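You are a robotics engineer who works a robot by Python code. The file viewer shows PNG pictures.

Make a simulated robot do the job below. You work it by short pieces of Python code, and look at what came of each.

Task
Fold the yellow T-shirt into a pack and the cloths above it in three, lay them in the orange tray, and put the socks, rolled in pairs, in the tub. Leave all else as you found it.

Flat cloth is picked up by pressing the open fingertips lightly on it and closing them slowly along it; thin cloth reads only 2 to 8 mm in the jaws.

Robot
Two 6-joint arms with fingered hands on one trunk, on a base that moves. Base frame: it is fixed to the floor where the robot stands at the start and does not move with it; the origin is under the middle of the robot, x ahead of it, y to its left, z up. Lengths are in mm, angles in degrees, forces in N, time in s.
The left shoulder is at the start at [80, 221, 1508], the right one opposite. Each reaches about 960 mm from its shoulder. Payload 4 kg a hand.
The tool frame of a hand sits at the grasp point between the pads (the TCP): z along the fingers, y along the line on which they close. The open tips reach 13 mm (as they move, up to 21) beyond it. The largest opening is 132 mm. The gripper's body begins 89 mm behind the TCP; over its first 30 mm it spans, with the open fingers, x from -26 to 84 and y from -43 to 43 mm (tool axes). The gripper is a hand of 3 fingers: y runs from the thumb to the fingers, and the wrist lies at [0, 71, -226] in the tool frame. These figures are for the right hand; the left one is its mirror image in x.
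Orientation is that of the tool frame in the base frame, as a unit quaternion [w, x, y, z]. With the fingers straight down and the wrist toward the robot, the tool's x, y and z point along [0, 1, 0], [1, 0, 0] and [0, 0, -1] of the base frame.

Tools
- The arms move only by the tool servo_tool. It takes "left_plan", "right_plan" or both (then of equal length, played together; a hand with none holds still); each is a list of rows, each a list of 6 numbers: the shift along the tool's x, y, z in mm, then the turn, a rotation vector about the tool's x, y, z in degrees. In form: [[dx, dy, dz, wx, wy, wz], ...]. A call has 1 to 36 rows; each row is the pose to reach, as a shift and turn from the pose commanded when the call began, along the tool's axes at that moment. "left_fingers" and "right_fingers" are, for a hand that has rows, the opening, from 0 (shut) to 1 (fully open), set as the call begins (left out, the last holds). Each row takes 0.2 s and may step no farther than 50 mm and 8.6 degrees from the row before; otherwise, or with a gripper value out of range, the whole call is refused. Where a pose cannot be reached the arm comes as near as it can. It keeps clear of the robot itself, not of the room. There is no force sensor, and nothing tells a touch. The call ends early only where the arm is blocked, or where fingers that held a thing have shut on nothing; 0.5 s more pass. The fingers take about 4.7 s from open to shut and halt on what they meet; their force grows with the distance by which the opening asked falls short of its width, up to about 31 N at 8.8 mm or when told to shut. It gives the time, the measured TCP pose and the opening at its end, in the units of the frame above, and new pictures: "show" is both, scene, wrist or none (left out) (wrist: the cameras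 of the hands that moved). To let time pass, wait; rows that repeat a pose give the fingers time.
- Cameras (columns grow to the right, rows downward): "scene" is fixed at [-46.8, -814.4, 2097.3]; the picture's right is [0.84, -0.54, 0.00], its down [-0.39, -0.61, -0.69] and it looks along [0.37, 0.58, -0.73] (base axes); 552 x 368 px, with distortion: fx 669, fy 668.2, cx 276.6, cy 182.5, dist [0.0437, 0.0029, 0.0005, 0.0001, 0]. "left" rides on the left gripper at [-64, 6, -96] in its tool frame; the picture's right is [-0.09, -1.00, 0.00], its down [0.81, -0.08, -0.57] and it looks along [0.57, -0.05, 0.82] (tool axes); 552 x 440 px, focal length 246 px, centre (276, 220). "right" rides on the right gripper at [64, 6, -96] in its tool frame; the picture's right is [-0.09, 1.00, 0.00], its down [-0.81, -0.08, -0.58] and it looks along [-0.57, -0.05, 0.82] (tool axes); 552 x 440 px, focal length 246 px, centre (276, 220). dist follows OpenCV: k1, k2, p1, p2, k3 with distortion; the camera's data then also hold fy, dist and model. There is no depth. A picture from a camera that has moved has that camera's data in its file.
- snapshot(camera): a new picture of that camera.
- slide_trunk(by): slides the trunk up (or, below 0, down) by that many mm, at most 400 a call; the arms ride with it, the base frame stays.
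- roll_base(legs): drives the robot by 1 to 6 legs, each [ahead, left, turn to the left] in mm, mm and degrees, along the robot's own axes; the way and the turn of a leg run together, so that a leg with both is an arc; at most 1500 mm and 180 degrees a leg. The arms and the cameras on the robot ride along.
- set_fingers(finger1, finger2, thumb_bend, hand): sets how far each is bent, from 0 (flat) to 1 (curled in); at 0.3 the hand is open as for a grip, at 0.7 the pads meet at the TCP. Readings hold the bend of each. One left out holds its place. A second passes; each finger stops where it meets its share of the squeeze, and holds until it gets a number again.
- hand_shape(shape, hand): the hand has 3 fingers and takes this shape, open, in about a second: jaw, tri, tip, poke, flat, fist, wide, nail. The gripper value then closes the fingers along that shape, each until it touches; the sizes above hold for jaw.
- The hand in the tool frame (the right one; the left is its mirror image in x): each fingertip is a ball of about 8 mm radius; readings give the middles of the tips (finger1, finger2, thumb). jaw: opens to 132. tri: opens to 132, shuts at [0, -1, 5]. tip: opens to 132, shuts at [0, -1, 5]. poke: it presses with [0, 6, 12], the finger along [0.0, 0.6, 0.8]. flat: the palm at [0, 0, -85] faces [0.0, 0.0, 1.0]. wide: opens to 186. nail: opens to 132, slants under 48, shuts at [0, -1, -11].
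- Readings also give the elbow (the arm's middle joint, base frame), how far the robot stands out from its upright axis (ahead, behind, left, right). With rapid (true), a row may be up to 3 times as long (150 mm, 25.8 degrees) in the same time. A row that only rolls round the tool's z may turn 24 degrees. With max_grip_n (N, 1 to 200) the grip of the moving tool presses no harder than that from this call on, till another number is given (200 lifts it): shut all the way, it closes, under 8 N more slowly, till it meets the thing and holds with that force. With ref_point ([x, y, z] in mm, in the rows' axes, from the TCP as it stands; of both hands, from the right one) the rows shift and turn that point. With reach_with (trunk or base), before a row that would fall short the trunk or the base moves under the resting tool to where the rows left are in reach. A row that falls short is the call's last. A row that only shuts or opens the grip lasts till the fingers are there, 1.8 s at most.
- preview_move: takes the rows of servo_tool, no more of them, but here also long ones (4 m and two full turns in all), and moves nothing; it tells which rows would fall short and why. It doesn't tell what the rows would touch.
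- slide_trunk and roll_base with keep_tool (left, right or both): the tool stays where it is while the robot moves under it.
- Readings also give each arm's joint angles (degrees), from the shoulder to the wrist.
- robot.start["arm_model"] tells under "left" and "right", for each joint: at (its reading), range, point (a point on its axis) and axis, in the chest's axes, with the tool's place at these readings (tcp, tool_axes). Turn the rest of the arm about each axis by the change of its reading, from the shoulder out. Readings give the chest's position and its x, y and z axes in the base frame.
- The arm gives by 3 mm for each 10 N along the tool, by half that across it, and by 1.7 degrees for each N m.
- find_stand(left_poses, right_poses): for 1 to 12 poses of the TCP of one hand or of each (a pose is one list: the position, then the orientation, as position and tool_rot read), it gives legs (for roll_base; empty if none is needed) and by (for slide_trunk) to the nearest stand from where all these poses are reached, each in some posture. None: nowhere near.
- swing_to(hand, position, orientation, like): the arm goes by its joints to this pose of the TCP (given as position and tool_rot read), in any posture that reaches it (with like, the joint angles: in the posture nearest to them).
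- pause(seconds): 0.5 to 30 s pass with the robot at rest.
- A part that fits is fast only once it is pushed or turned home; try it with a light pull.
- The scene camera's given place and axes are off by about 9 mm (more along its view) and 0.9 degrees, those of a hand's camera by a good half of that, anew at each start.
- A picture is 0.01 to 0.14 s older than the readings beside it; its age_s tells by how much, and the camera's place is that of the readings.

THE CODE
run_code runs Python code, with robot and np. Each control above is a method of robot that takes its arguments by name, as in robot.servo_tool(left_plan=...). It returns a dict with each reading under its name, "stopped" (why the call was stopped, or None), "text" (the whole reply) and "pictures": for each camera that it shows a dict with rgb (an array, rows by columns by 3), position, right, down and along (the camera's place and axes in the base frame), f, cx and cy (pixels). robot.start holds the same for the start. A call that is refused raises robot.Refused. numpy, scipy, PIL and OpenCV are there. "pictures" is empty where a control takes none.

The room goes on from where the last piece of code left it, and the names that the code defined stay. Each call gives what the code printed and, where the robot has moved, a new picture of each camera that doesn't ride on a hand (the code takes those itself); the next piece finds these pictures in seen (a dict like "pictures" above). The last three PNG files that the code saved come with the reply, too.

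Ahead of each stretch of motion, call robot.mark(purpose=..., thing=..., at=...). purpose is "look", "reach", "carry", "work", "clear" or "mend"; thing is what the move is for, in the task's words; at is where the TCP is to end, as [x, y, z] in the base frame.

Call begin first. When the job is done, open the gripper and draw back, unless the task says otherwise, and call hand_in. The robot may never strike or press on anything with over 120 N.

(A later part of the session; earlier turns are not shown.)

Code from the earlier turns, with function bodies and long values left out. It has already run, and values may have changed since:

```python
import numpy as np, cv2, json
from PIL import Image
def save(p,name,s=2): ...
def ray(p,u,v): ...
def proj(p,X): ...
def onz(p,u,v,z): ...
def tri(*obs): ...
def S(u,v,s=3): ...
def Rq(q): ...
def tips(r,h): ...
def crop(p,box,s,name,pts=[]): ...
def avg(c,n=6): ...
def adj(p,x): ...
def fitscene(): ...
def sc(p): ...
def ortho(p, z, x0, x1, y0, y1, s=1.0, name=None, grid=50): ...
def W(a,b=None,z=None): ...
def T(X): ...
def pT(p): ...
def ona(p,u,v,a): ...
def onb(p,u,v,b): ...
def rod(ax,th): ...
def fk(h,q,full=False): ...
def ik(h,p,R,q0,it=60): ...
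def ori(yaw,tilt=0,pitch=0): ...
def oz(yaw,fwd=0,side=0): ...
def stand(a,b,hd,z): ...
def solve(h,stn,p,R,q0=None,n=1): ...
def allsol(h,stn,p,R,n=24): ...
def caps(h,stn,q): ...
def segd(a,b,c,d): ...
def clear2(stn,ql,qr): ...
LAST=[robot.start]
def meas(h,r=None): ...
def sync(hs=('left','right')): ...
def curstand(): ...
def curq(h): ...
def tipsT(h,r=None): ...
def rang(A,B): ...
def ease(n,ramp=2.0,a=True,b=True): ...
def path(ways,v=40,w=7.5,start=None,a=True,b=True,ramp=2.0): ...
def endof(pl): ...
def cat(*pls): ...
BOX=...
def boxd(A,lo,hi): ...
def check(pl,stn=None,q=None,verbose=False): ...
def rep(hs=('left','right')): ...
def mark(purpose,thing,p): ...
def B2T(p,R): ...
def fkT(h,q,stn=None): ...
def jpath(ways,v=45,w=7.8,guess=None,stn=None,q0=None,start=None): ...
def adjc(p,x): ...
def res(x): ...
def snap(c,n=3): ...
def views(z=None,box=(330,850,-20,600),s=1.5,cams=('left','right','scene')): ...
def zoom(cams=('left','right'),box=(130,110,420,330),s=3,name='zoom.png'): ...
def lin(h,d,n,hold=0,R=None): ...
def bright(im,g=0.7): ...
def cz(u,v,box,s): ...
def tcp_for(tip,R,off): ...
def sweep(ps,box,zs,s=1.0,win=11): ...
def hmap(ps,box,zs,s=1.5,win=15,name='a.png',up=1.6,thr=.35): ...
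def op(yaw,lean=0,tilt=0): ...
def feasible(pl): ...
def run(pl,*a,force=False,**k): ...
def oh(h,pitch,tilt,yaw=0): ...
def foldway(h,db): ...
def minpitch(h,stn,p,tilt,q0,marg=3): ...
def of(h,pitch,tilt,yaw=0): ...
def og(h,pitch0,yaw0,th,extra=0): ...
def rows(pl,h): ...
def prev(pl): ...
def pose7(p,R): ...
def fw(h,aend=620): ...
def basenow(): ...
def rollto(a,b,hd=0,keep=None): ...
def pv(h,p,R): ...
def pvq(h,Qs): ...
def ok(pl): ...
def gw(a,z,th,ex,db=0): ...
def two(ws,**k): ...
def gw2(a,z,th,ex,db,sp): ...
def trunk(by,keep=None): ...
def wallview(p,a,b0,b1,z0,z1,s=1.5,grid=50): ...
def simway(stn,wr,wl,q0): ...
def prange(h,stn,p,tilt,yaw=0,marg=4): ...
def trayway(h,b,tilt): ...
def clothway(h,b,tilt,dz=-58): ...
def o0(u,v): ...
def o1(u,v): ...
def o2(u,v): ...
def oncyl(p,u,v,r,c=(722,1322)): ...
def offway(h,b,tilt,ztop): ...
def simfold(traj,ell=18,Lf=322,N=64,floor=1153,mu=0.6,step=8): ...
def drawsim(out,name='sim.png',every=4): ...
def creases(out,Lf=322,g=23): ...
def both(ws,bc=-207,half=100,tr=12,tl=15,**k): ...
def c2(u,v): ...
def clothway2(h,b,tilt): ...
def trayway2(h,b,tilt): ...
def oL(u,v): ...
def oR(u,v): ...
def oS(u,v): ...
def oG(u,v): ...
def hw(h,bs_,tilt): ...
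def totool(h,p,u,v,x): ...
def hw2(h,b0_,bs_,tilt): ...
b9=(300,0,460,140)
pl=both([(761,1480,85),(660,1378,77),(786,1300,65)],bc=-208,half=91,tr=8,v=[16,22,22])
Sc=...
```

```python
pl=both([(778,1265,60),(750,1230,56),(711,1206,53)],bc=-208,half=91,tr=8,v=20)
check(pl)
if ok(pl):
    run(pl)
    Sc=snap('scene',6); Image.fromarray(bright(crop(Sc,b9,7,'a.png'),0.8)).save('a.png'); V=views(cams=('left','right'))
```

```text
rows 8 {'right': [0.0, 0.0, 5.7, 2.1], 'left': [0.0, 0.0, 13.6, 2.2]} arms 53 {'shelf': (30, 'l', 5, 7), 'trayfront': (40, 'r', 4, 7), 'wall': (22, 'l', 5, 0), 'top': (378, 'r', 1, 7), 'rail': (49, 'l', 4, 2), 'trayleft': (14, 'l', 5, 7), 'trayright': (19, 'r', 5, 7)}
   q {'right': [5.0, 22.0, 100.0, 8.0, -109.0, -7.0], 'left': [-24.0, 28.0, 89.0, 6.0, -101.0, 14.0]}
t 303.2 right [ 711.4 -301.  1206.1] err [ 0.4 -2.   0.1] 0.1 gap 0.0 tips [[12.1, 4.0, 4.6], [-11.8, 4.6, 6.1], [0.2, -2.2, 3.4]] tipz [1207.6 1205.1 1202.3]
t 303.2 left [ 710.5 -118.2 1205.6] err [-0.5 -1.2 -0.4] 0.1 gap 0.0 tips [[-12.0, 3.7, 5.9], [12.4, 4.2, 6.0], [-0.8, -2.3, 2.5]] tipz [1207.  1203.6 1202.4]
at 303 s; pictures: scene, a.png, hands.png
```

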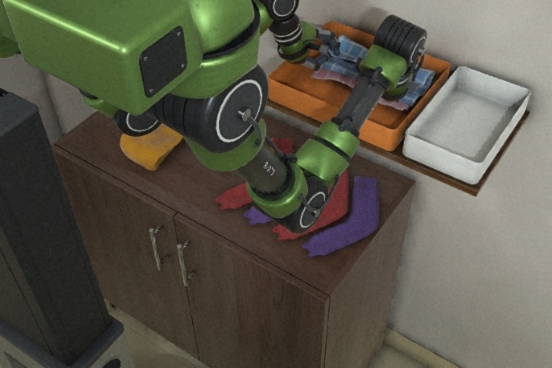

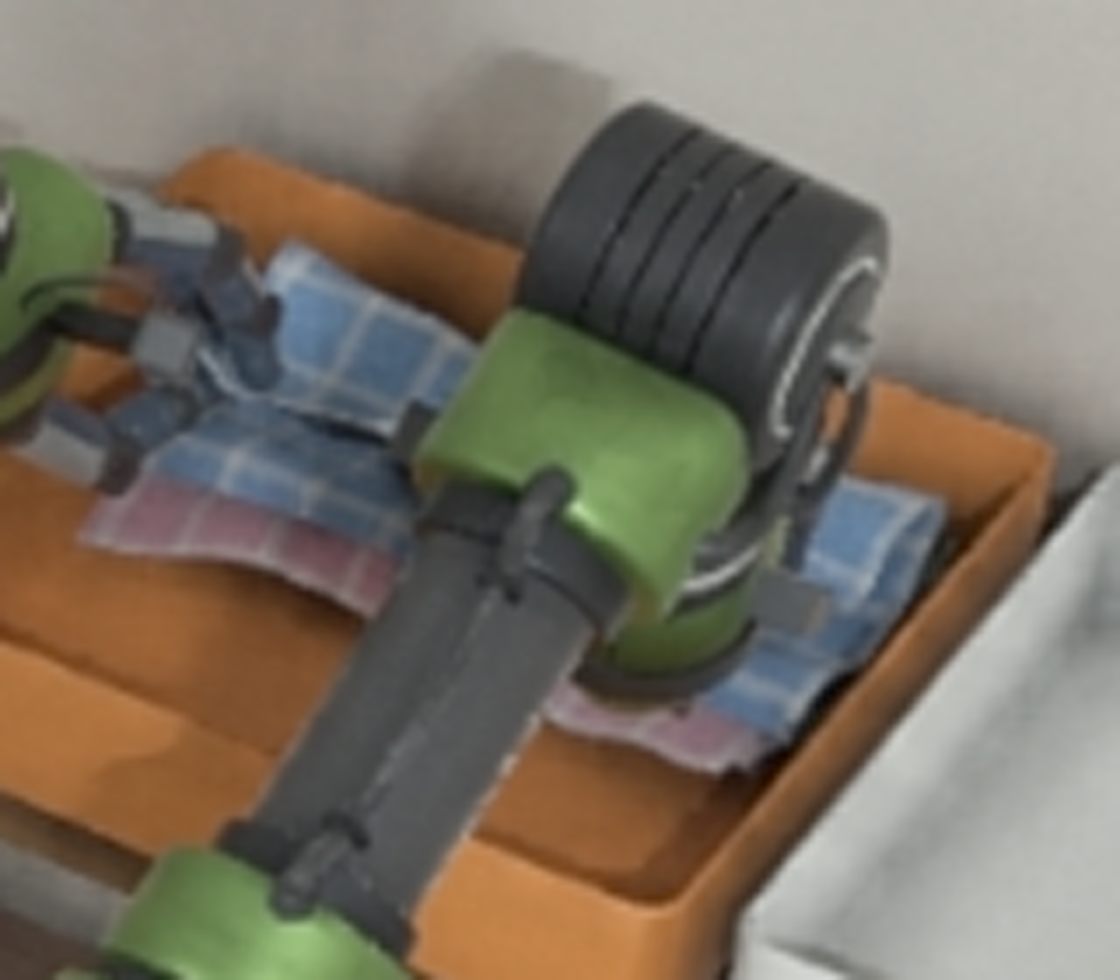

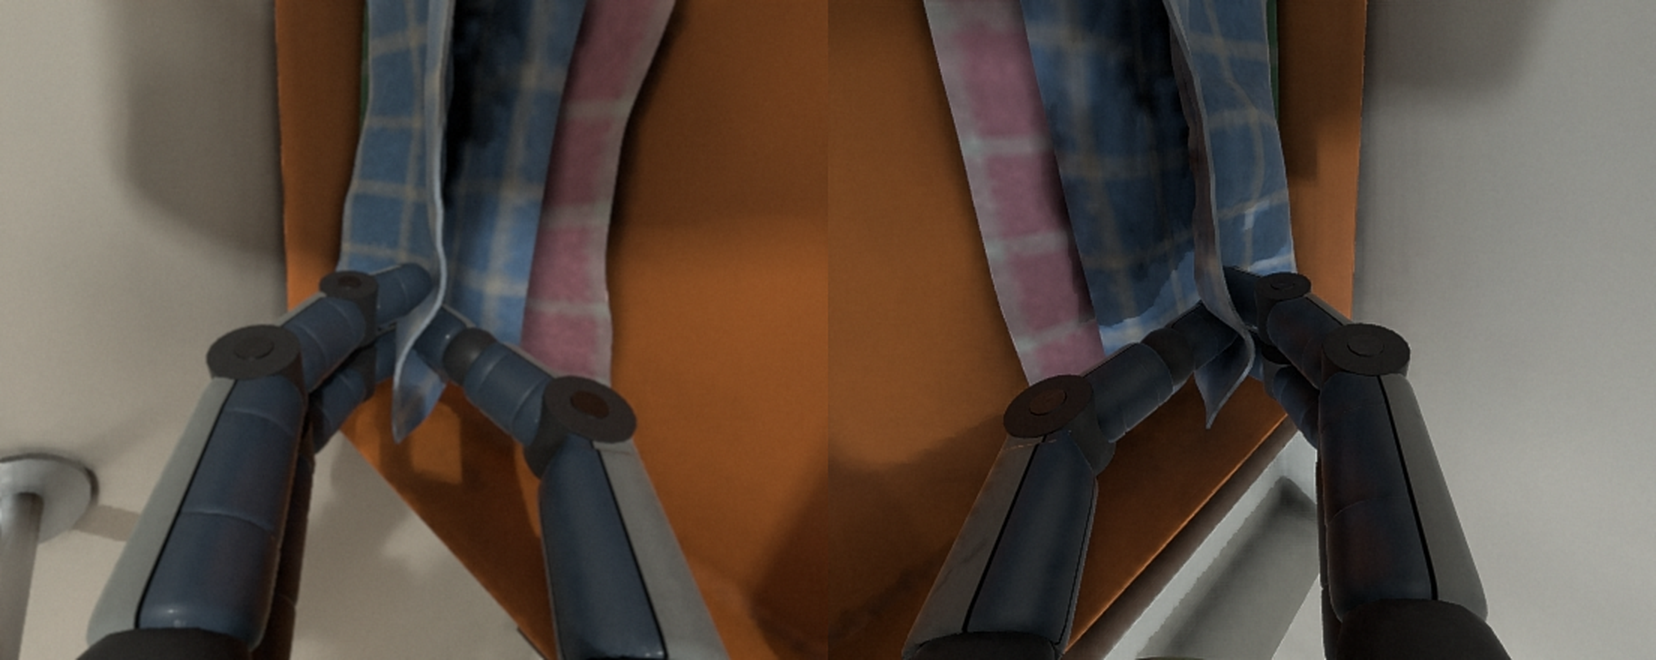

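```python
run(both([(704,1210,53)],bc=-208,half=91,tr=8,v=10,a=False,b=False),quiet=True)
mark('clear','blue cloth',[640,-299,1290])
run({h:lin(h,[0,0,0],1,0) for h in ('left','right')},fl=0.24,fr=0.24,quiet=True)
pl=both([(690,1226,55),(668,1258,60),(640,1290,68)],bc=-208,half=91,tr=8,v=[10,18,25])
check(pl)
if ok(pl):
    run(pl)
    Sc=snap('scene',6); Image.fromarray(bright(crop(Sc,b9,7,'a.png'),0.8)).save('a.png'); V=views(cams=('left','right'))
```

```text
rows 8 {'right': [0.0, 0.0, 2.9, 4.8], 'left': [0.0, 0.0, 10.1, 4.6]} arms 53 {'shelf': (35, 'l', 5, 0), 'trayfront': (39, 'l', 4, 0), 'wall': (103, 'l', 5, 0), 'top': (372, 'r', 1, 5), 'rail': (79, 'l', 4, 0), 'trayleft': (16, 'l', 5, 0), 'trayright': (20, 'r', 5, 0)}
   q {'right': [7.0, 10.0, 126.0, 9.0, -108.0, -8.0], 'left': [-30.0, 17.0, 114.0, -3.0, -102.0, 16.0]}
t 307.3 right [ 640.2 -301.4 1290. ] err [ 0.2 -2.4  0. ] 0.1 gap 32.6 tips [[12.3, 24.2, 5.2], [-12.4, 23.1, 4.0], [0.3, -25.8, 3.7]] tipz [1311.1 1309.3 1264.7]
t 307.3 left [ 639.5 -118.4 1289.4] err [-0.5 -1.4 -0.6] 0.3 gap 33.3 tips [[-12.7, 24.1, 5.8], [11.9, 24.2, 5.7], [0.0, -25.5, 3.9]] tipz [1310.8 1308.6 1264.4]
at 307 s; pictures: scene, a.png, hands.png
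```

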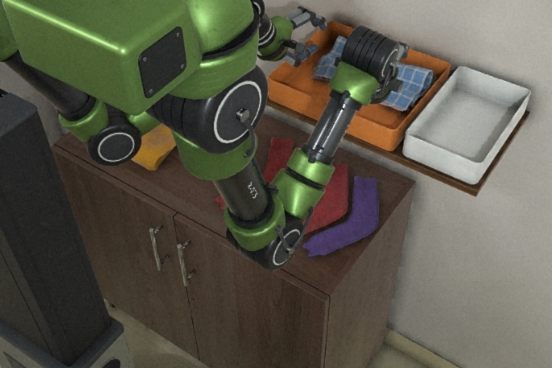

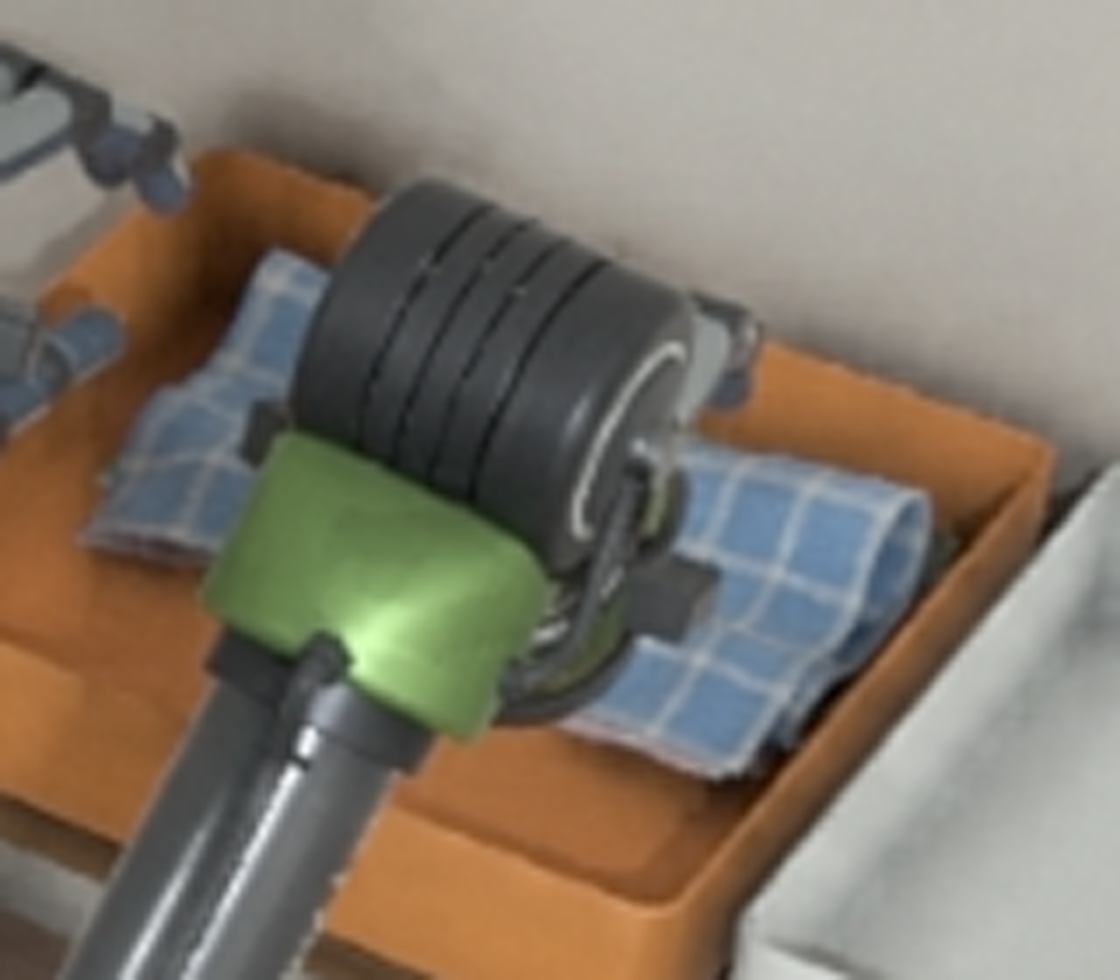

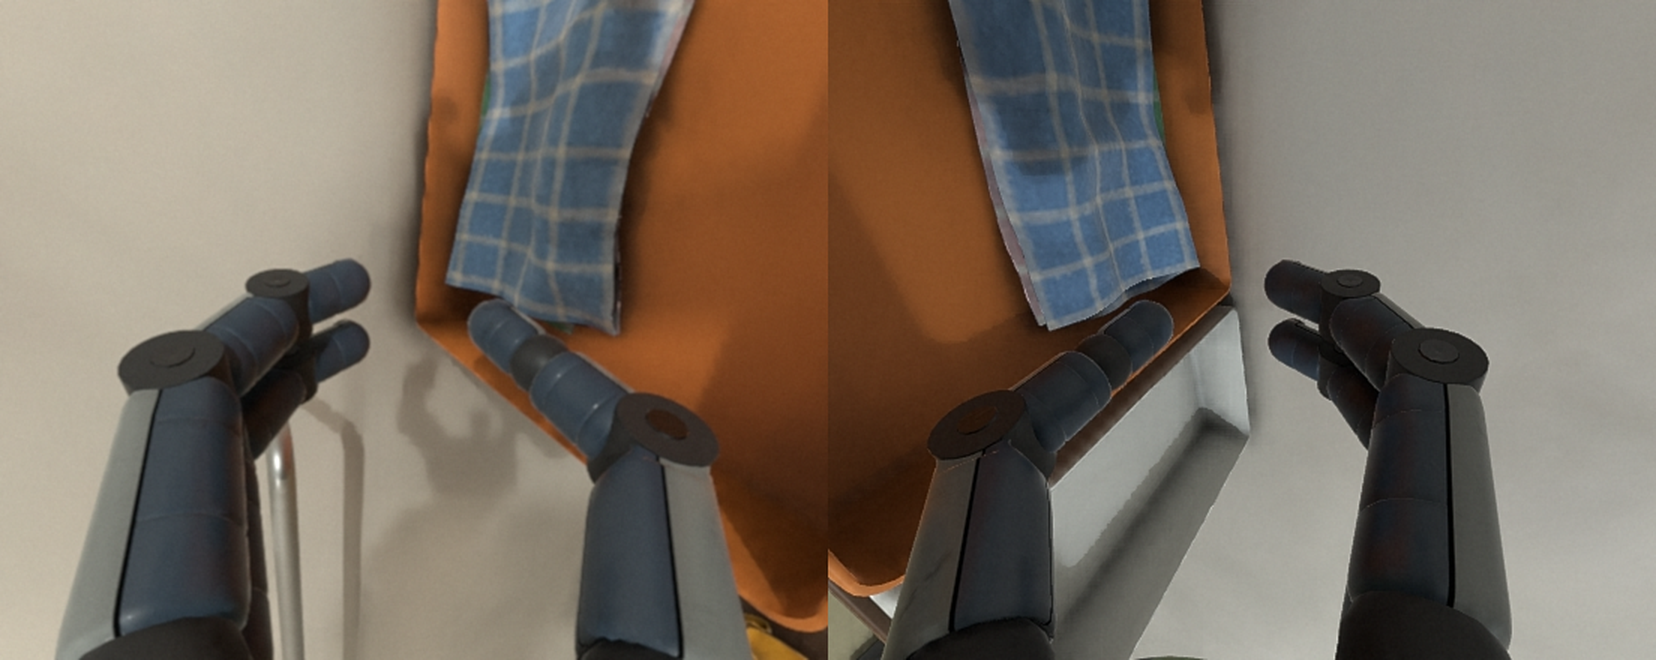

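```python
BOX['rail']=([705,5,1310],[826,770,1336])
BOX['trayfront']=([549,-537,1150],[556,-53,1212])
def simone(h,stn,ways,seed,other=None,v=35,verbose=False):
    q0=solve(h,stn,*ways[0],seed); print('start',q0[0].round(),round(q0[1]))
    oth='left' if h=='right' else 'right'
    pl=path({h:ways[1:]},v=v,start={h:ways[0]})
    return check(pl,stn,{h:q0[0],oth:np.array([20,10,90,0,-90,0.])},verbose=verbose)
for b0_ in (250,330):
  for tilt in (20,32):
    print('== base',b0_,'tilt',tilt)
    for zc in (1450,1500):
        simone('right',stand(8,b0_,0,zc),[([481,335,848],oh('right',13,0)),([362,335,848],oh('right',13,0)),([345,335,860],oh('right',45,tilt/2)),([356,335,836],oh('right',78,tilt)),([400,335,930],oh('right',70,tilt)),([470,335,1120],oh('right',70,tilt))],[-30,13,69,13,-105,30])
    simone('right',stand(8,b0_,0,1585),[([470,335,1230],oh('right',70,tilt)),([540,150,1400],oh('right',85,tilt,-35)),([610,-120,1455],oh('right',85,tilt,-75)),([630,-290,1440],oh('right',82,tilt,-90)),([630,-305,1385],oh('right',72,tilt,-90)),([630,-150,1225],oh('right',42,tilt,-90))],[-30,13,100,13,-90,30])
```

```text
== base 250 tilt 20
start [ -36.   21.   69.   17. -112.   40.] 0
rows 27 {'right': [0.0, 0.0, 0.4, 9.8]} arms 87 {'shelf': (284, 'r', 1, 0), 'trayfront': (297, 'r', 1, 0), 'wall': (280, 'r', 3, 0), 'top': (70, 'r', 4, 15), 'rail': (264, 'r', 3, 0), 'trayleft': (301, 'r', 1, 0), 'trayright': (527, 'r', 1, 14)}
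   q {'right': [-47.0, -3.0, 131.0, -9.0, -98.0, 27.0]}
start [ -36.   23.   58.   16. -103.   37.] 0
rows 27 {'right': [0.0, 0.0, 8.4, 11.7]} arms 92 {'shelf': (281, 'r', 1, 0), 'trayfront': (291, 'r', 1, 0), 'wall': (281, 'r', 3, 0), 'top': (70, 'r', 4, 15), 'rail': (265, 'r', 3, 0), 'trayleft': (295, 'r', 1, 0), 'trayright': (529, 'r', 1, 13)}
   q {'right': [-47.0, -7.0, 126.0, -9.0, -89.0, 28.0]}
start [-47.  -5. 129.  -9. -94.  27.] 0
rows 30 {'right': [5.7, 1.4, 0.0, 7.3]} arms 136 {'shelf': (51, 'r', 5, 29), 'trayfront': (36, 'r', 5, 29), 'wall': (148, 'r', 6, 21), 'top': (378, 'r', 1, 11), 'rail': (75, 'r', 6, 29), 'trayleft': (40, 'r', 5, 29), 'trayright': (105, 'r', 5, 25)}
   q {'right': [11.0, 23.0, 104.0, 3.0, -112.0, 67.0]}
== base 250 tilt 32
start [ -36.   21.   69.   17. -112.   40.] 0
rows 28 {'right': [0.0, 0.0, 0.4, 9.9]} arms 98 {'shelf': (284, 'r', 1, 0), 'trayfront': (286, 'r', 3, 27), 'wall': (280, 'r', 3, 0), 'top': (60, 'r', 4, 16), 'rail': (264, 'r', 3, 0), 'trayleft': (290, 'r', 3, 27), 'trayright': (532, 'r', 0, 0)}
   q {'right': [-39.0, -6.0, 133.0, 4.0, -94.0, 13.0]}
start [ -36.   23.   58.   16. -103.   37.] 0
rows 28 {'right': [0.0, 0.0, 8.4, 11.9]} arms 98 {'shelf': (280, 'r', 1, 0), 'trayfront': (286, 'r', 3, 27), 'wall': (281, 'r', 3, 0), 'top': (60, 'r', 4, 16), 'rail': (264, 'r', 3, 0), 'trayleft': (290, 'r', 3, 27), 'trayright': (531, 'r', 1, 0)}
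   q {'right': [-39.0, -9.0, 127.0, 4.0, -84.0, 13.0]}
start [-39.  -8. 130.   4. -89.  13.] 0
rows 30 {'right': [0.0, 0.0, 1.5, 6.9]} arms 156 {'shelf': (50, 'r', 5, 29), 'trayfront': (29, 'r', 5, 29), 'wall': (171, 'r', 5, 29), 'top': (376, 'r', 1, 12), 'rail': (87, 'r', 6, 29), 'trayleft': (40, 'r', 5, 29), 'trayright': (103, 'r', 5, 25)}
   q {'right': [14.0, 17.0, 111.0, 8.0, -104.0, 59.0]}
== base 330 tilt 20
start [ -29.   14.   80.   14. -115.   33.] 11
rows 27 {'right': [16.5, 4.1, 0.0, 12.0]} arms 161 {'shelf': (317, 'r', 1, 0), 'trayfront': (330, 'r', 1, 0), 'wall': (282, 'r', 3, 0), 'top': (70, 'r', 4, 15), 'rail': (265, 'r', 3, 0), 'trayleft': (331, 'r', 3, 0), 'trayright': (573, 'r', 1, 14)}
   q {'right': [-35.0, -11.0, 139.0, -3.0, -97.0, 17.0]}
start [ -29.   15.   70.   13. -109.   30.] 0
rows 27 {'right': [0.0, 0.0, 4.0, 14.3]} arms 165 {'shelf': (313, 'r', 1, 0), 'trayfront': (324, 'r', 1, 0), 'wall': (283, 'r', 3, 0), 'top': (70, 'r', 4, 15), 'rail': (265, 'r', 3, 0), 'trayleft': (328, 'r', 1, 0), 'trayright': (574, 'r', 1, 14)}
   q {'right': [-35.0, -15.0, 134.0, -3.0, -87.0, 18.0]}
start [-35. -13. 137.  -3. -92.  17.] 0
rows 30 {'right': [2.6, 0.3, 0.0, 6.6]} arms 206 {'shelf': (51, 'r', 5, 29), 'trayfront': (36, 'r', 5, 29), 'wall': (148, 'r', 6, 21), 'top': (375, 'r', 1, 11), 'rail': (75, 'r', 6, 29), 'trayleft': (40, 'r', 5, 29), 'trayright': (105, 'r', 5, 25)}
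   q {'right': [20.0, 26.0, 99.0, 5.0, -111.0, 59.0]}
== base 330 tilt 32
start [ -29.   14.   80.   14. -115.   33.] 11
rows 28 {'right': [16.5, 4.1, 0.0, 11.4]} arms 170 {'shelf': (289, 'r', 3, 26), 'trayfront': (286, 'r', 3, 27), 'wall': (282, 'r', 3, 0), 'top': (60, 'r', 4, 16), 'rail': (265, 'r', 3, 0), 'trayleft': (290, 'r', 3, 27), 'trayright': (550, 'r', 3, 27)}
   q {'right': [-25.0, -12.0, 139.0, 12.0, -95.0, 2.0]}
start [ -29.   15.   70.   13. -109.   30.] 0
rows 28 {'right': [0.0, 0.0, 4.0, 12.5]} arms 171 {'shelf': (289, 'r', 3, 26), 'trayfront': (286, 'r', 3, 27), 'wall': (283, 'r', 3, 0), 'top': (60, 'r', 4, 16), 'rail': (265, 'r', 3, 0), 'trayleft': (290, 'r', 3, 27), 'trayright': (550, 'r', 3, 27)}
   q {'right': [-25.0, -16.0, 133.0, 12.0, -85.0, -0.0]}
start [-25. -14. 136.  12. -90.   1.] 0
rows 30 {'right': [26.8, 3.3, 0.0, 6.1]} arms 227 {'shelf': (50, 'r', 5, 29), 'trayfront': (29, 'r', 5, 29), 'wall': (171, 'r', 5, 29), 'top': (375, 'r', 1, 12), 'rail': (87, 'r', 6, 29), 'trayleft': (40, 'r', 5, 29), 'trayright': (103, 'r', 5, 25)}
   q {'right': [23.0, 20.0, 106.0, 12.0, -104.0, 50.0]}
at 307 s; pictures: none, as the robot has not moved
```

```python
mark('reach','yellow T-shirt',[478,335,930])
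rollto(8,255,0); trunk(1500-LAST[0]['chest position'][2])
Sc=snap('scene',6); Image.fromarray(bright(crop(Sc,(90,90,230,190),8,'a.png'),0.7)).save('a.png')
pl=path({'right':[([585,170,1130],oh('right',62,5)),([510,300,1000],oh('right',35,0)),([478,335,930],oh('right',18,0))],
         'left':[([615,330,1170],oh('left',62,15,25)),([620,420,1080],oh('left',35,25,60)),([625,420,990],oz(90,25))]},v=42)
check(pl); print(ok(pl))
```

```text
base (array([  8.2, 255.8]), np.float64(-0.5234113078364331)) None
chest 1500.0 None
rows 17 {'right': [1.7, 0.4, 0.0, 6.5], 'left': [0.0, 0.0, 6.3, 5.8]} arms 15 {'shelf': (55, 'r', 5, 0), 'trayfront': (34, 'r', 4, 0), 'wall': (164, 'l', 6, 16), 'top': (174, 'r', 4, 16), 'rail': (97, 'l', 5, 0), 'trayleft': (36, 'r', 4, 0), 'trayright': (327, 'r', 3, 0)}
   q {'right': [-38.0, 17.0, 81.0, 15.0, -115.0, 42.0], 'left': [3.0, 9.0, 97.0, 41.0, -84.0, 83.0]}
True
at 312 s; pictures: scene, a.png
```

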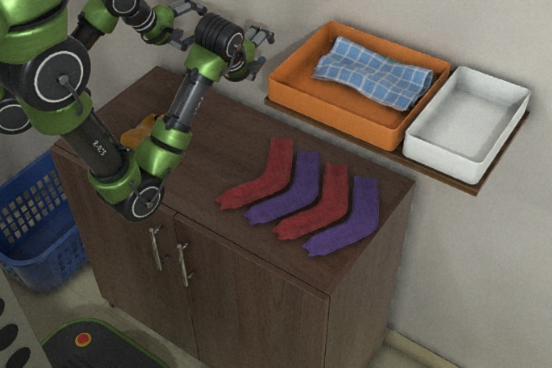

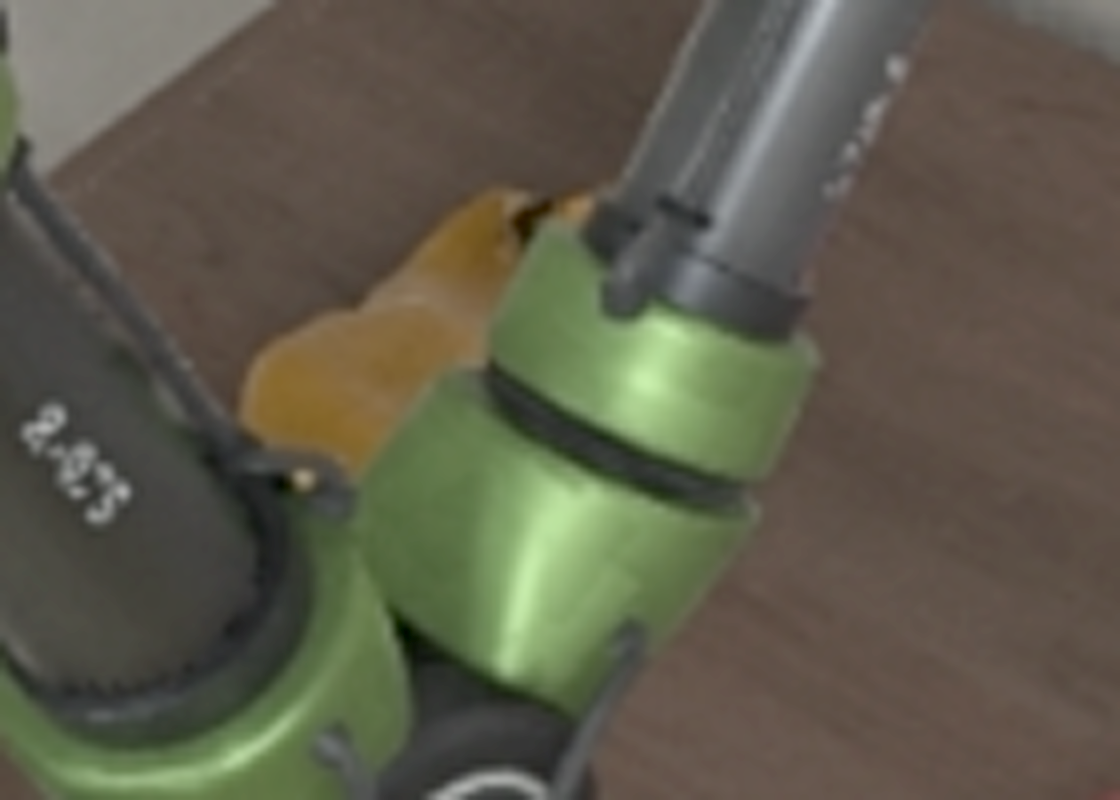

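```python
pl=path({'right':[([585,160,1125],oh('right',64,5)),([510,290,990],oh('right',38,0)),([478,335,905],oh('right',19,0))],
         'left':[([618,335,1165],oh('left',62,15,25)),([635,440,1060],oh('left',35,22,60)),([650,450,950],oz(90,18))]},v=42)
check(pl)
if ok(pl):
    run(pl,fr=0.55,fl=0.3); V=views()
```

```text
rows 17 {'right': [0.0, 0.0, 3.7, 6.5], 'left': [0.0, 0.0, 7.4, 5.3]} arms 34 {'shelf': (54, 'r', 5, 0), 'trayfront': (33, 'r', 4, 0), 'wall': (124, 'l', 6, 16), 'top': (149, 'r', 4, 16), 'rail': (97, 'l', 5, 0), 'trayleft': (36, 'r', 4, 0), 'trayright': (326, 'r', 3, 0)}
   q {'right': [-39.0, 17.0, 78.0, 14.0, -111.0, 41.0], 'left': [6.0, 17.0, 81.0, 42.0, -86.0, 80.0]}
t 316.5 right [478.5 334.5 903.3] err [ 0.5 -0.5 -1.7] 0.2 gap 71.7 tips [[11.4, 43.8, 5.1], [-11.6, 43.6, 5.1], [-1.0, -45.1, 4.6]] tipz [912.8 912.7 884.2]
t 316.5 left [650.  450.  949.2] err [ 0.  -0.  -0.8] 0.2 gap 40.0 tips [[-11.6, 27.8, 5.0], [12.4, 27.5, 5.6], [-0.5, -28.3, 4.4]] tipz [948.1 940.1 945.1]
at 316 s; pictures: scene, hands.png, top.png
```

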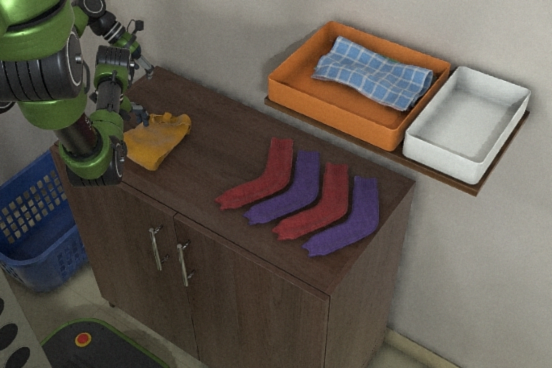

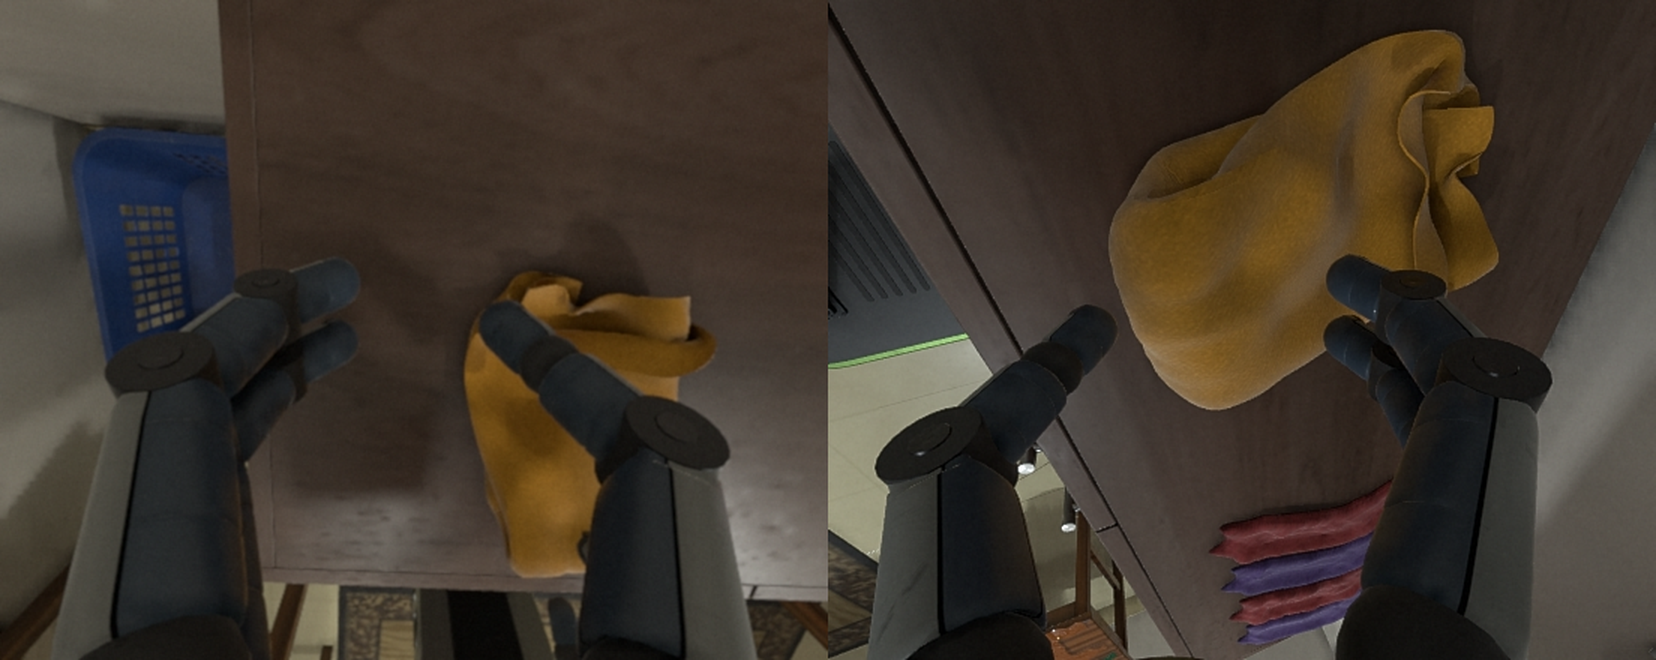

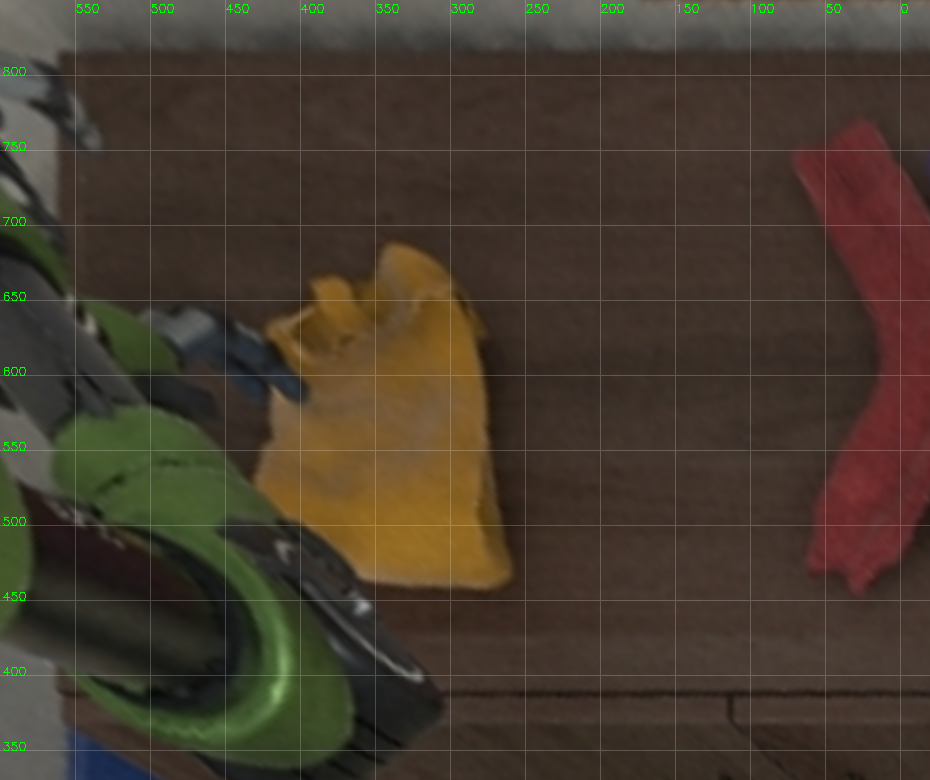

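```python
Ra_=snap('right',8); La_=snap('left',8); Sa_=snap('scene',8)
br=(170,10,460,290); bl=(300,165,490,395)
Image.fromarray(bright(crop(Ra_,br,4,'a.png'),0.55)).save('a.png')
Image.fromarray(bright(crop(La_,bl,5,'b.png'),0.6)).save('b.png')
Image.fromarray(bright(crop(Sa_,(110,100,200,180),11,'c.png'),0.6)).save('c.png')
```

```text
at 316 s; pictures: a.png, b.png, c.png
```

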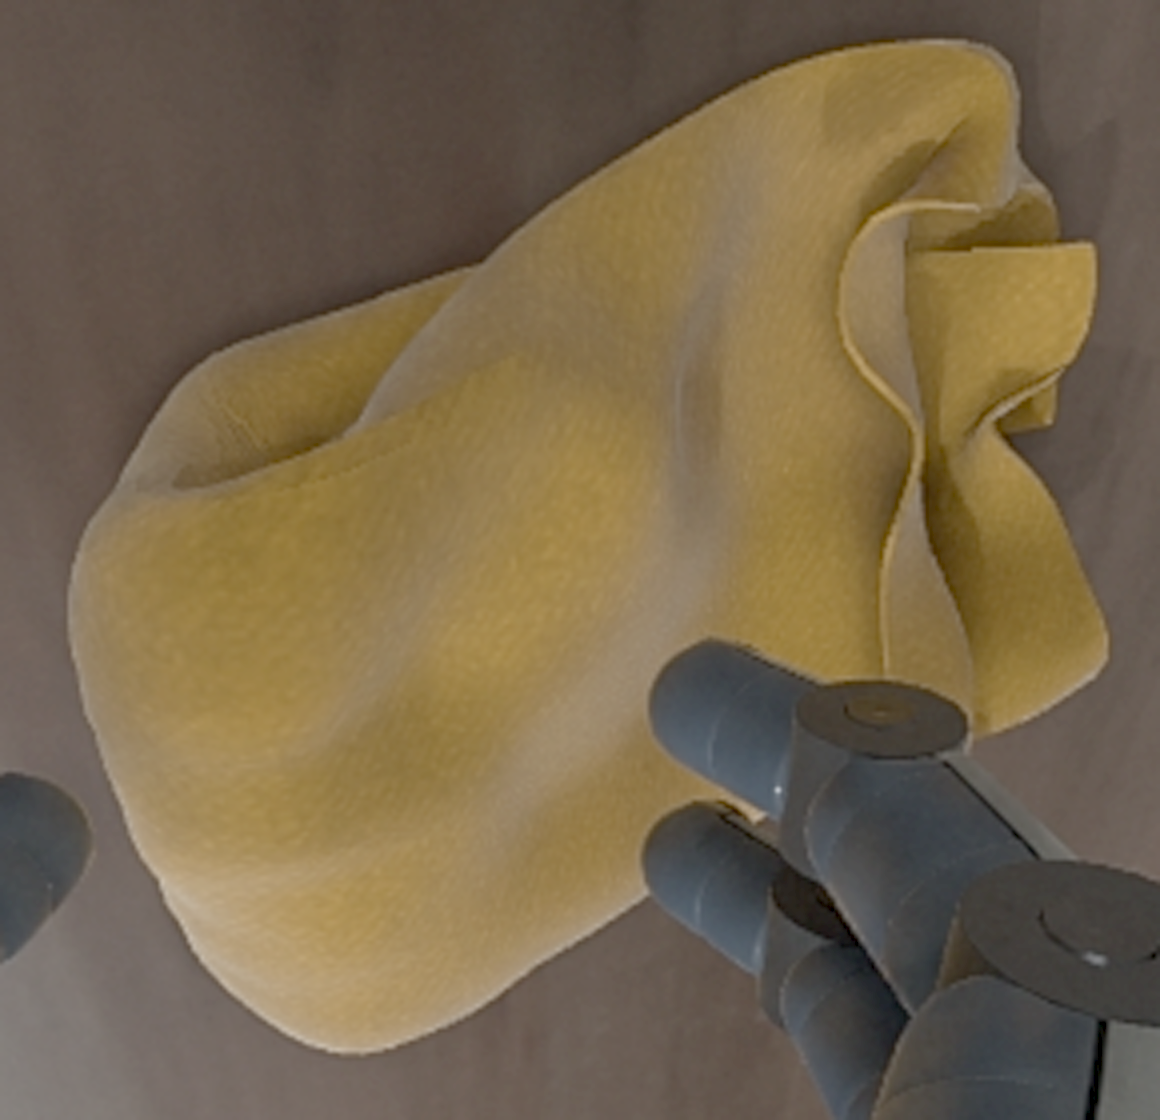

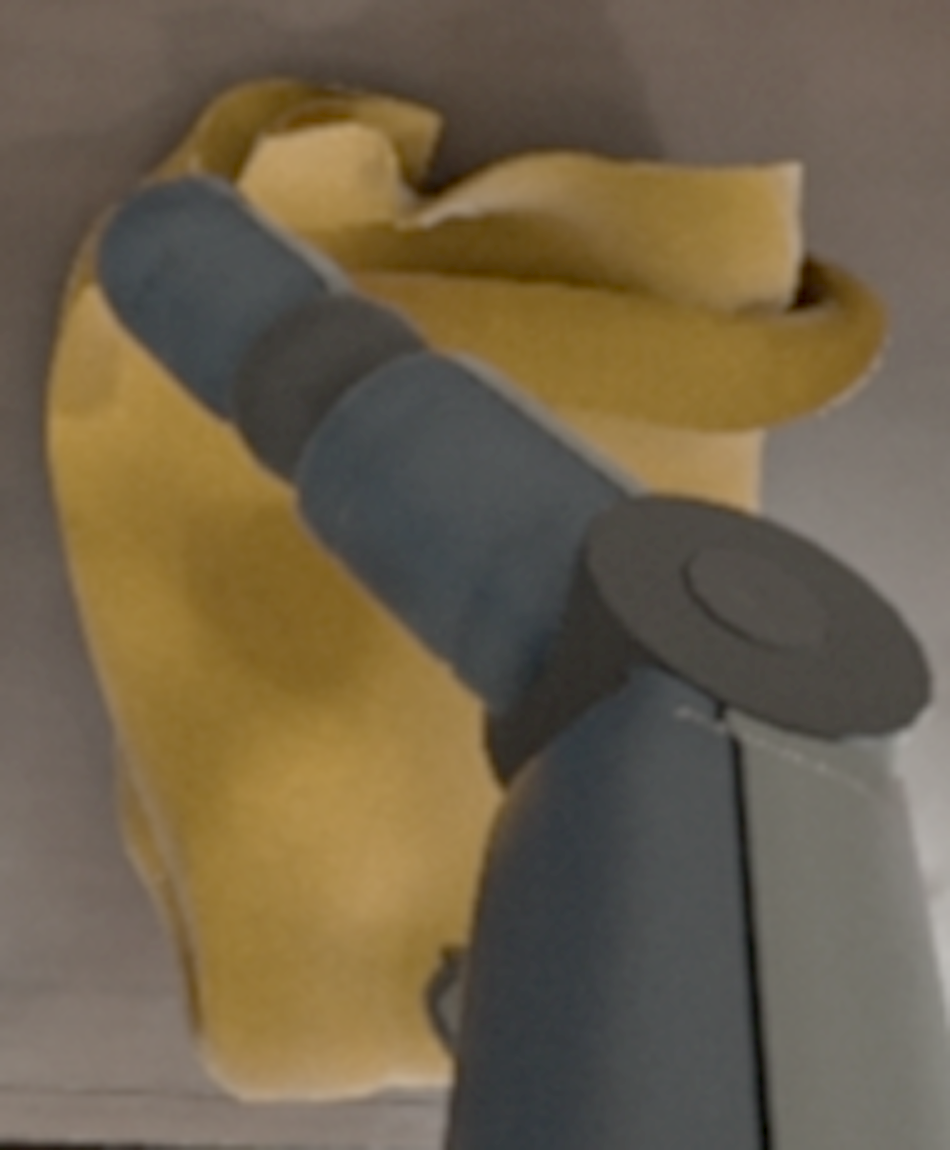

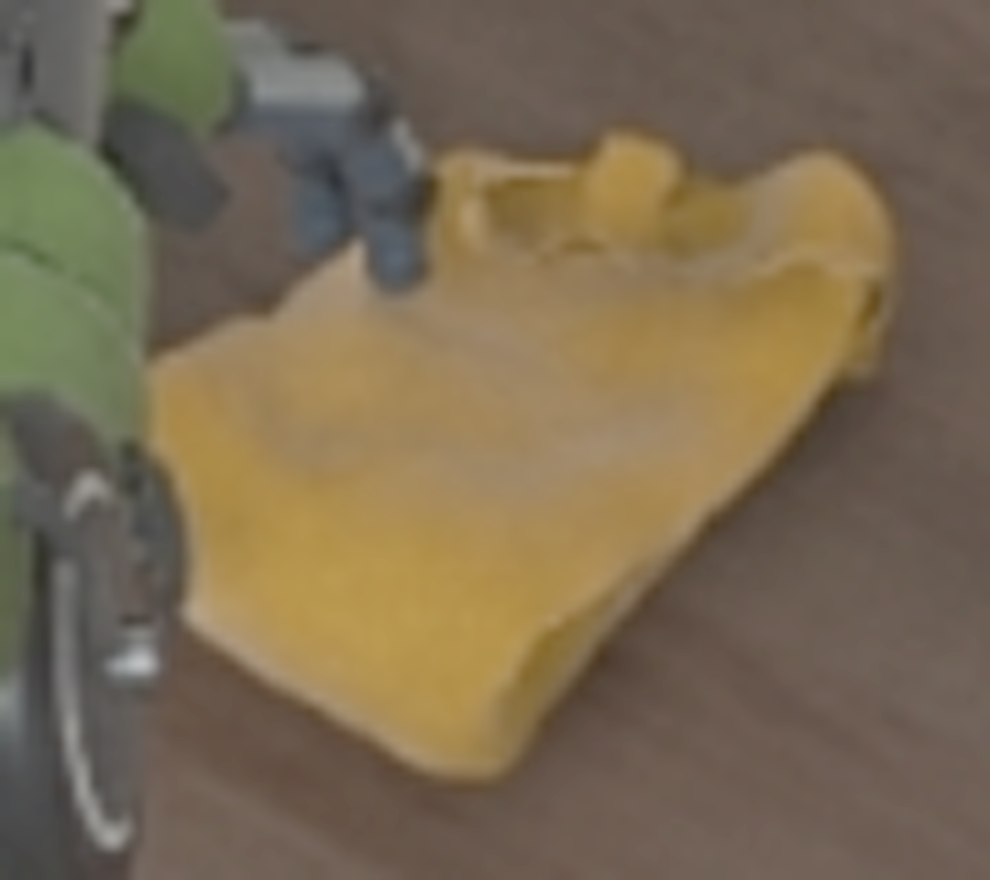

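```python
def oRa(u,v): return (Ra_,*cz(u,v,br,4))
def oLa(u,v): return (La_,*cz(u,v,bl,5))
def oSa(u,v): return (Sa_,*cz(u,v,(110,100,200,180),11))
print('hem corner',tri(oRa(1095,245),oLa(262,138),oSa(605,138)), tri(oRa(1108,650),oLa(800,165),oSa(825,155)))
print('crease',[onz(*oRa(u,v),842).round().tolist() for u,v in ((68,600),(110,790),(200,960),(330,1050))],[onz(*oSa(u,v),835).round().tolist() for u,v in ((190,615),(330,710),(470,778))])
print('sides',[onz(*oRa(u,v),832).round().tolist() for u,v in ((215,355),(480,265),(800,65))],[onz(*oSa(u,v),826).round().tolist() for u,v in ((510,765),(650,580),(840,380))])
RC=oh('right',78,28)
plA=path({'right':[([430,335,915],oh('right',35,8)),([365,335,890],oh('right',62,20)),([335,335,842],RC)],
          'left':[([600,400,935],oz(90,17)),([545,340,900],oz(90,15)),([535,335,848],oz(90,14))]},v=30)
q=check(plA); print(ok(plA))
plB=path({'right':[([356,335,838],RC)],'left':[([418,335,848],oz(90,14))]},v=20,start=endof(plA)); q=check(plB,q=q); print(ok(cat(plA,plB)))
```

```text
hem corner (array([646.6, 377.9, 837.7]), [0.6, 0.4, 0.3]) (array([652. , 302. , 864.7]), [2.9, 4.2, 1.9])
crease [[449.0, 351.0, 842.0], [446.0, 316.0, 842.0], [453.0, 273.0, 842.0], [475.0, 237.0, 842.0]] [[457.0, 347.0, 835.0], [451.0, 296.0, 835.0], [453.0, 253.0, 835.0]]
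sides [[481.0, 381.0, 832.0], [525.0, 388.0, 832.0], [582.0, 409.0, 832.0]] [[467.0, 255.0, 826.0], [535.0, 269.0, 826.0], [618.0, 277.0, 826.0]]
rows 10 {'right': [0.0, 0.0, 5.5, 11.4], 'left': [0.0, 0.0, 29.3, 3.7]} arms 48 {'shelf': (294, 'r', 1, 0), 'trayfront': (304, 'r', 1, 0), 'wall': (133, 'l', 6, 0), 'top': (87, 'r', 4, 9), 'rail': (140, 'l', 3, 0), 'trayleft': (308, 'r', 1, 0), 'trayright': (523, 'r', 1, 9)}
   q {'right': [-71.0, -19.0, 84.0, -39.0, -38.0, 71.0], 'left': [-10.0, 3.0, 83.0, 40.0, -70.0, 86.0]}
True
rows 8 {'right': [0.0, 0.0, 35.9, 0.9], 'left': [0.0, 0.0, 45.2, 2.9]} arms 7 {'shelf': (372, 'l', 4, 0), 'trayfront': (390, 'l', 4, 0), 'wall': (238, 'l', 6, 0), 'top': (65, 'r', 4, 7), 'rail': (278, 'l', 3, 0), 'trayleft': (391, 'l', 4, 0), 'trayright': (523, 'r', 1, 0)}
   q {'right': [-66.0, -18.0, 82.0, -36.0, -34.0, 65.0], 'left': [-14.0, -15.0, 101.0, 39.0, -67.0, 90.0]}
True
at 316 s; pictures: scene
```

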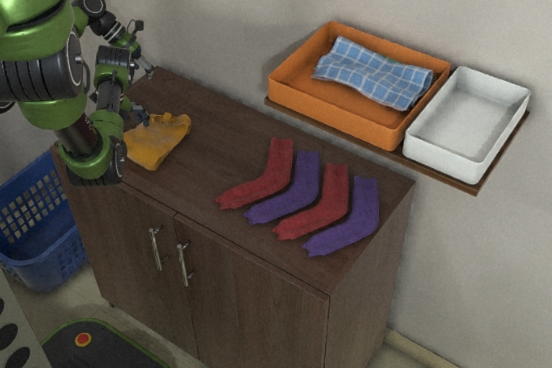

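```python
plA=path({'right':[([430,333,915],oh('right',35,8)),([365,330,890],oh('right',62,20)),([338,328,842],RC)],
          'left':[([605,400,935],oz(93,16)),([552,338,895],oz(97,12)),([545,331,849],oz(98,10))]},v=[30,30,16])
q=check(plA)
if ok(plA):
    mark('reach','yellow T-shirt',[545,331,849]); run(plA,fl=0.45,fr=0.64); V=views(cams=('left','right'))
```

```text
rows 12 {'right': [0.0, 0.0, 5.4, 9.8], 'left': [0.0, 0.0, 29.6, 3.0]} arms 50 {'shelf': (294, 'r', 1, 0), 'trayfront': (303, 'r', 1, 0), 'wall': (131, 'l', 6, 0), 'top': (84, 'r', 4, 11), 'rail': (138, 'l', 3, 0), 'trayleft': (308, 'r', 1, 0), 'trayright': (524, 'r', 1, 11)}
   q {'right': [-70.0, -20.0, 84.0, -38.0, -37.0, 70.0], 'left': [-10.0, 5.0, 81.0, 39.0, -68.0, 95.0]}
t 320.2 right [338.6 326.8 840.1] err [ 0.6 -1.2 -1.9] 0.3 gap 83.2 tips [[12.3, 50.3, 4.5], [-11.6, 50.4, 4.6], [-0.2, -51.4, 4.4]] tipz [889.7 887.5 789. ]
t 320.2 left [545.  330.3 849.6] err [ 0.  -0.7  0.6] 0.4 gap 58.9 tips [[-11.7, 36.8, 5.1], [12.1, 37.9, 5.3], [-0.4, -39.2, 4.3]] tipz [846.  841.6 846.2]
at 320 s; pictures: scene, hands.png
```

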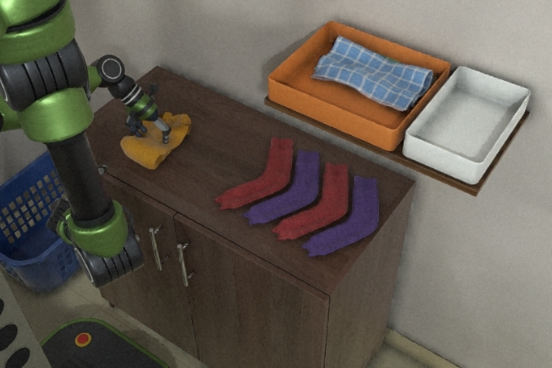

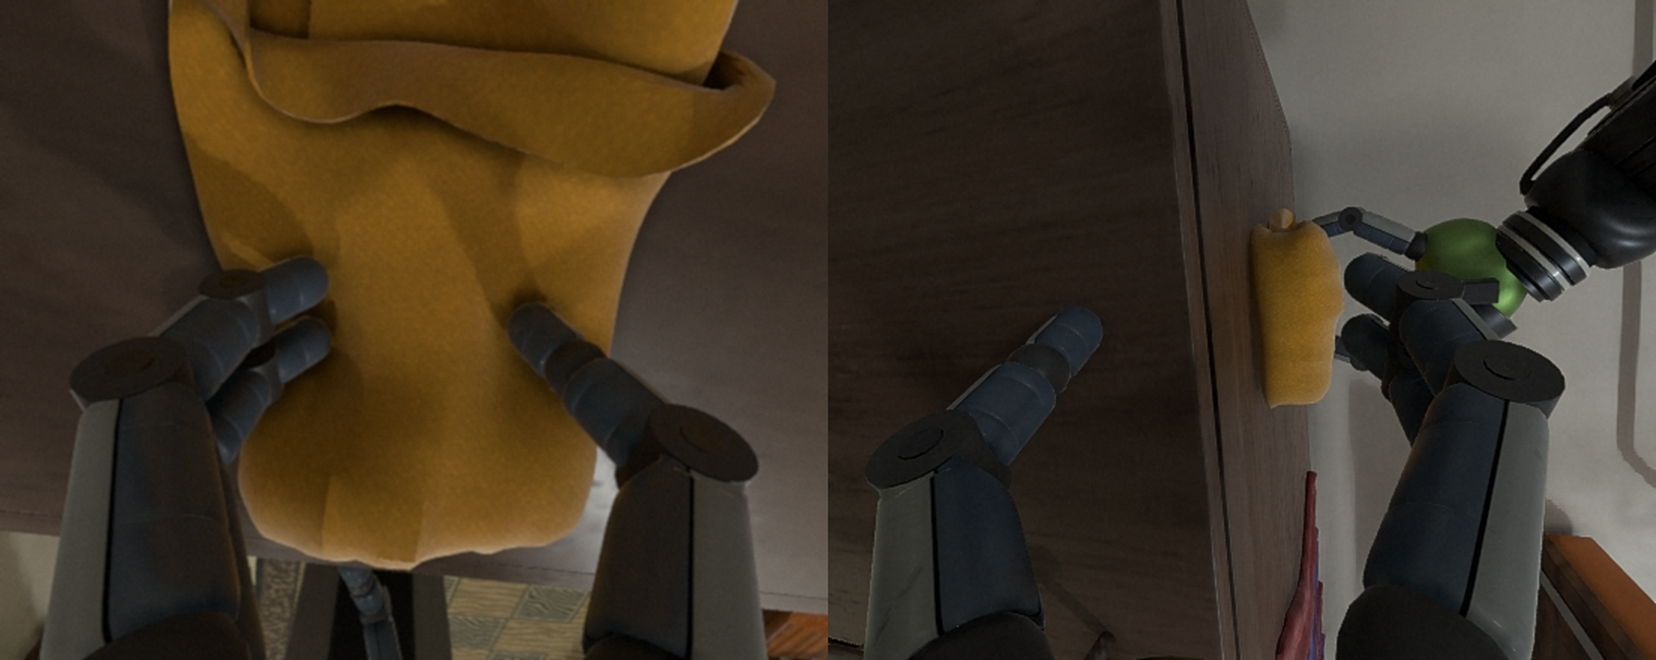

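```python
mark('carry','yellow T-shirt',[427,331,843])
pl=path({'left':[([544,331,843],oz(98,10)),([427,331,843],oz(90,10))],'right':[([338,328,842],RC),([352,328,840],RC)]},v=[5,20])
check(pl)
if ok(pl):
    run(pl); V=views(cams=('left','right'))
```

```text
rows 9 {'left': [0.0, 0.0, 44.3, 3.8], 'right': [0.0, 0.0, 37.3, 1.1]} arms 20 {'shelf': (366, 'l', 4, 0), 'trayfront': (384, 'l', 4, 0), 'wall': (215, 'l', 6, 0), 'top': (70, 'r', 4, 8), 'rail': (262, 'l', 3, 0), 'trayleft': (385, 'l', 4, 0), 'trayright': (525, 'r', 1, 0)}
   q {'left': [-13.0, -11.0, 97.0, 39.0, -71.0, 92.0], 'right': [-66.0, -19.0, 83.0, -36.0, -34.0, 65.0]}
t 322.5 left [428.8 329.8 845.8] err [ 1.8 -1.2  2.8] 0.2 gap 58.9 tips [[-11.7, 36.8, 5.1], [12.1, 37.9, 5.3], [-0.4, -39.2, 4.3]] tipz [842.9 838.6 841.5]
t 322.5 right [352.3 327.5 838.3] err [ 0.3 -0.5 -1.7] 0.3 gap 83.2 tips [[12.3, 50.3, 4.5], [-11.6, 50.4, 4.6], [-0.2, -51.4, 4.4]] tipz [887.9 885.7 787.2]
at 323 s; pictures: scene, hands.png
```

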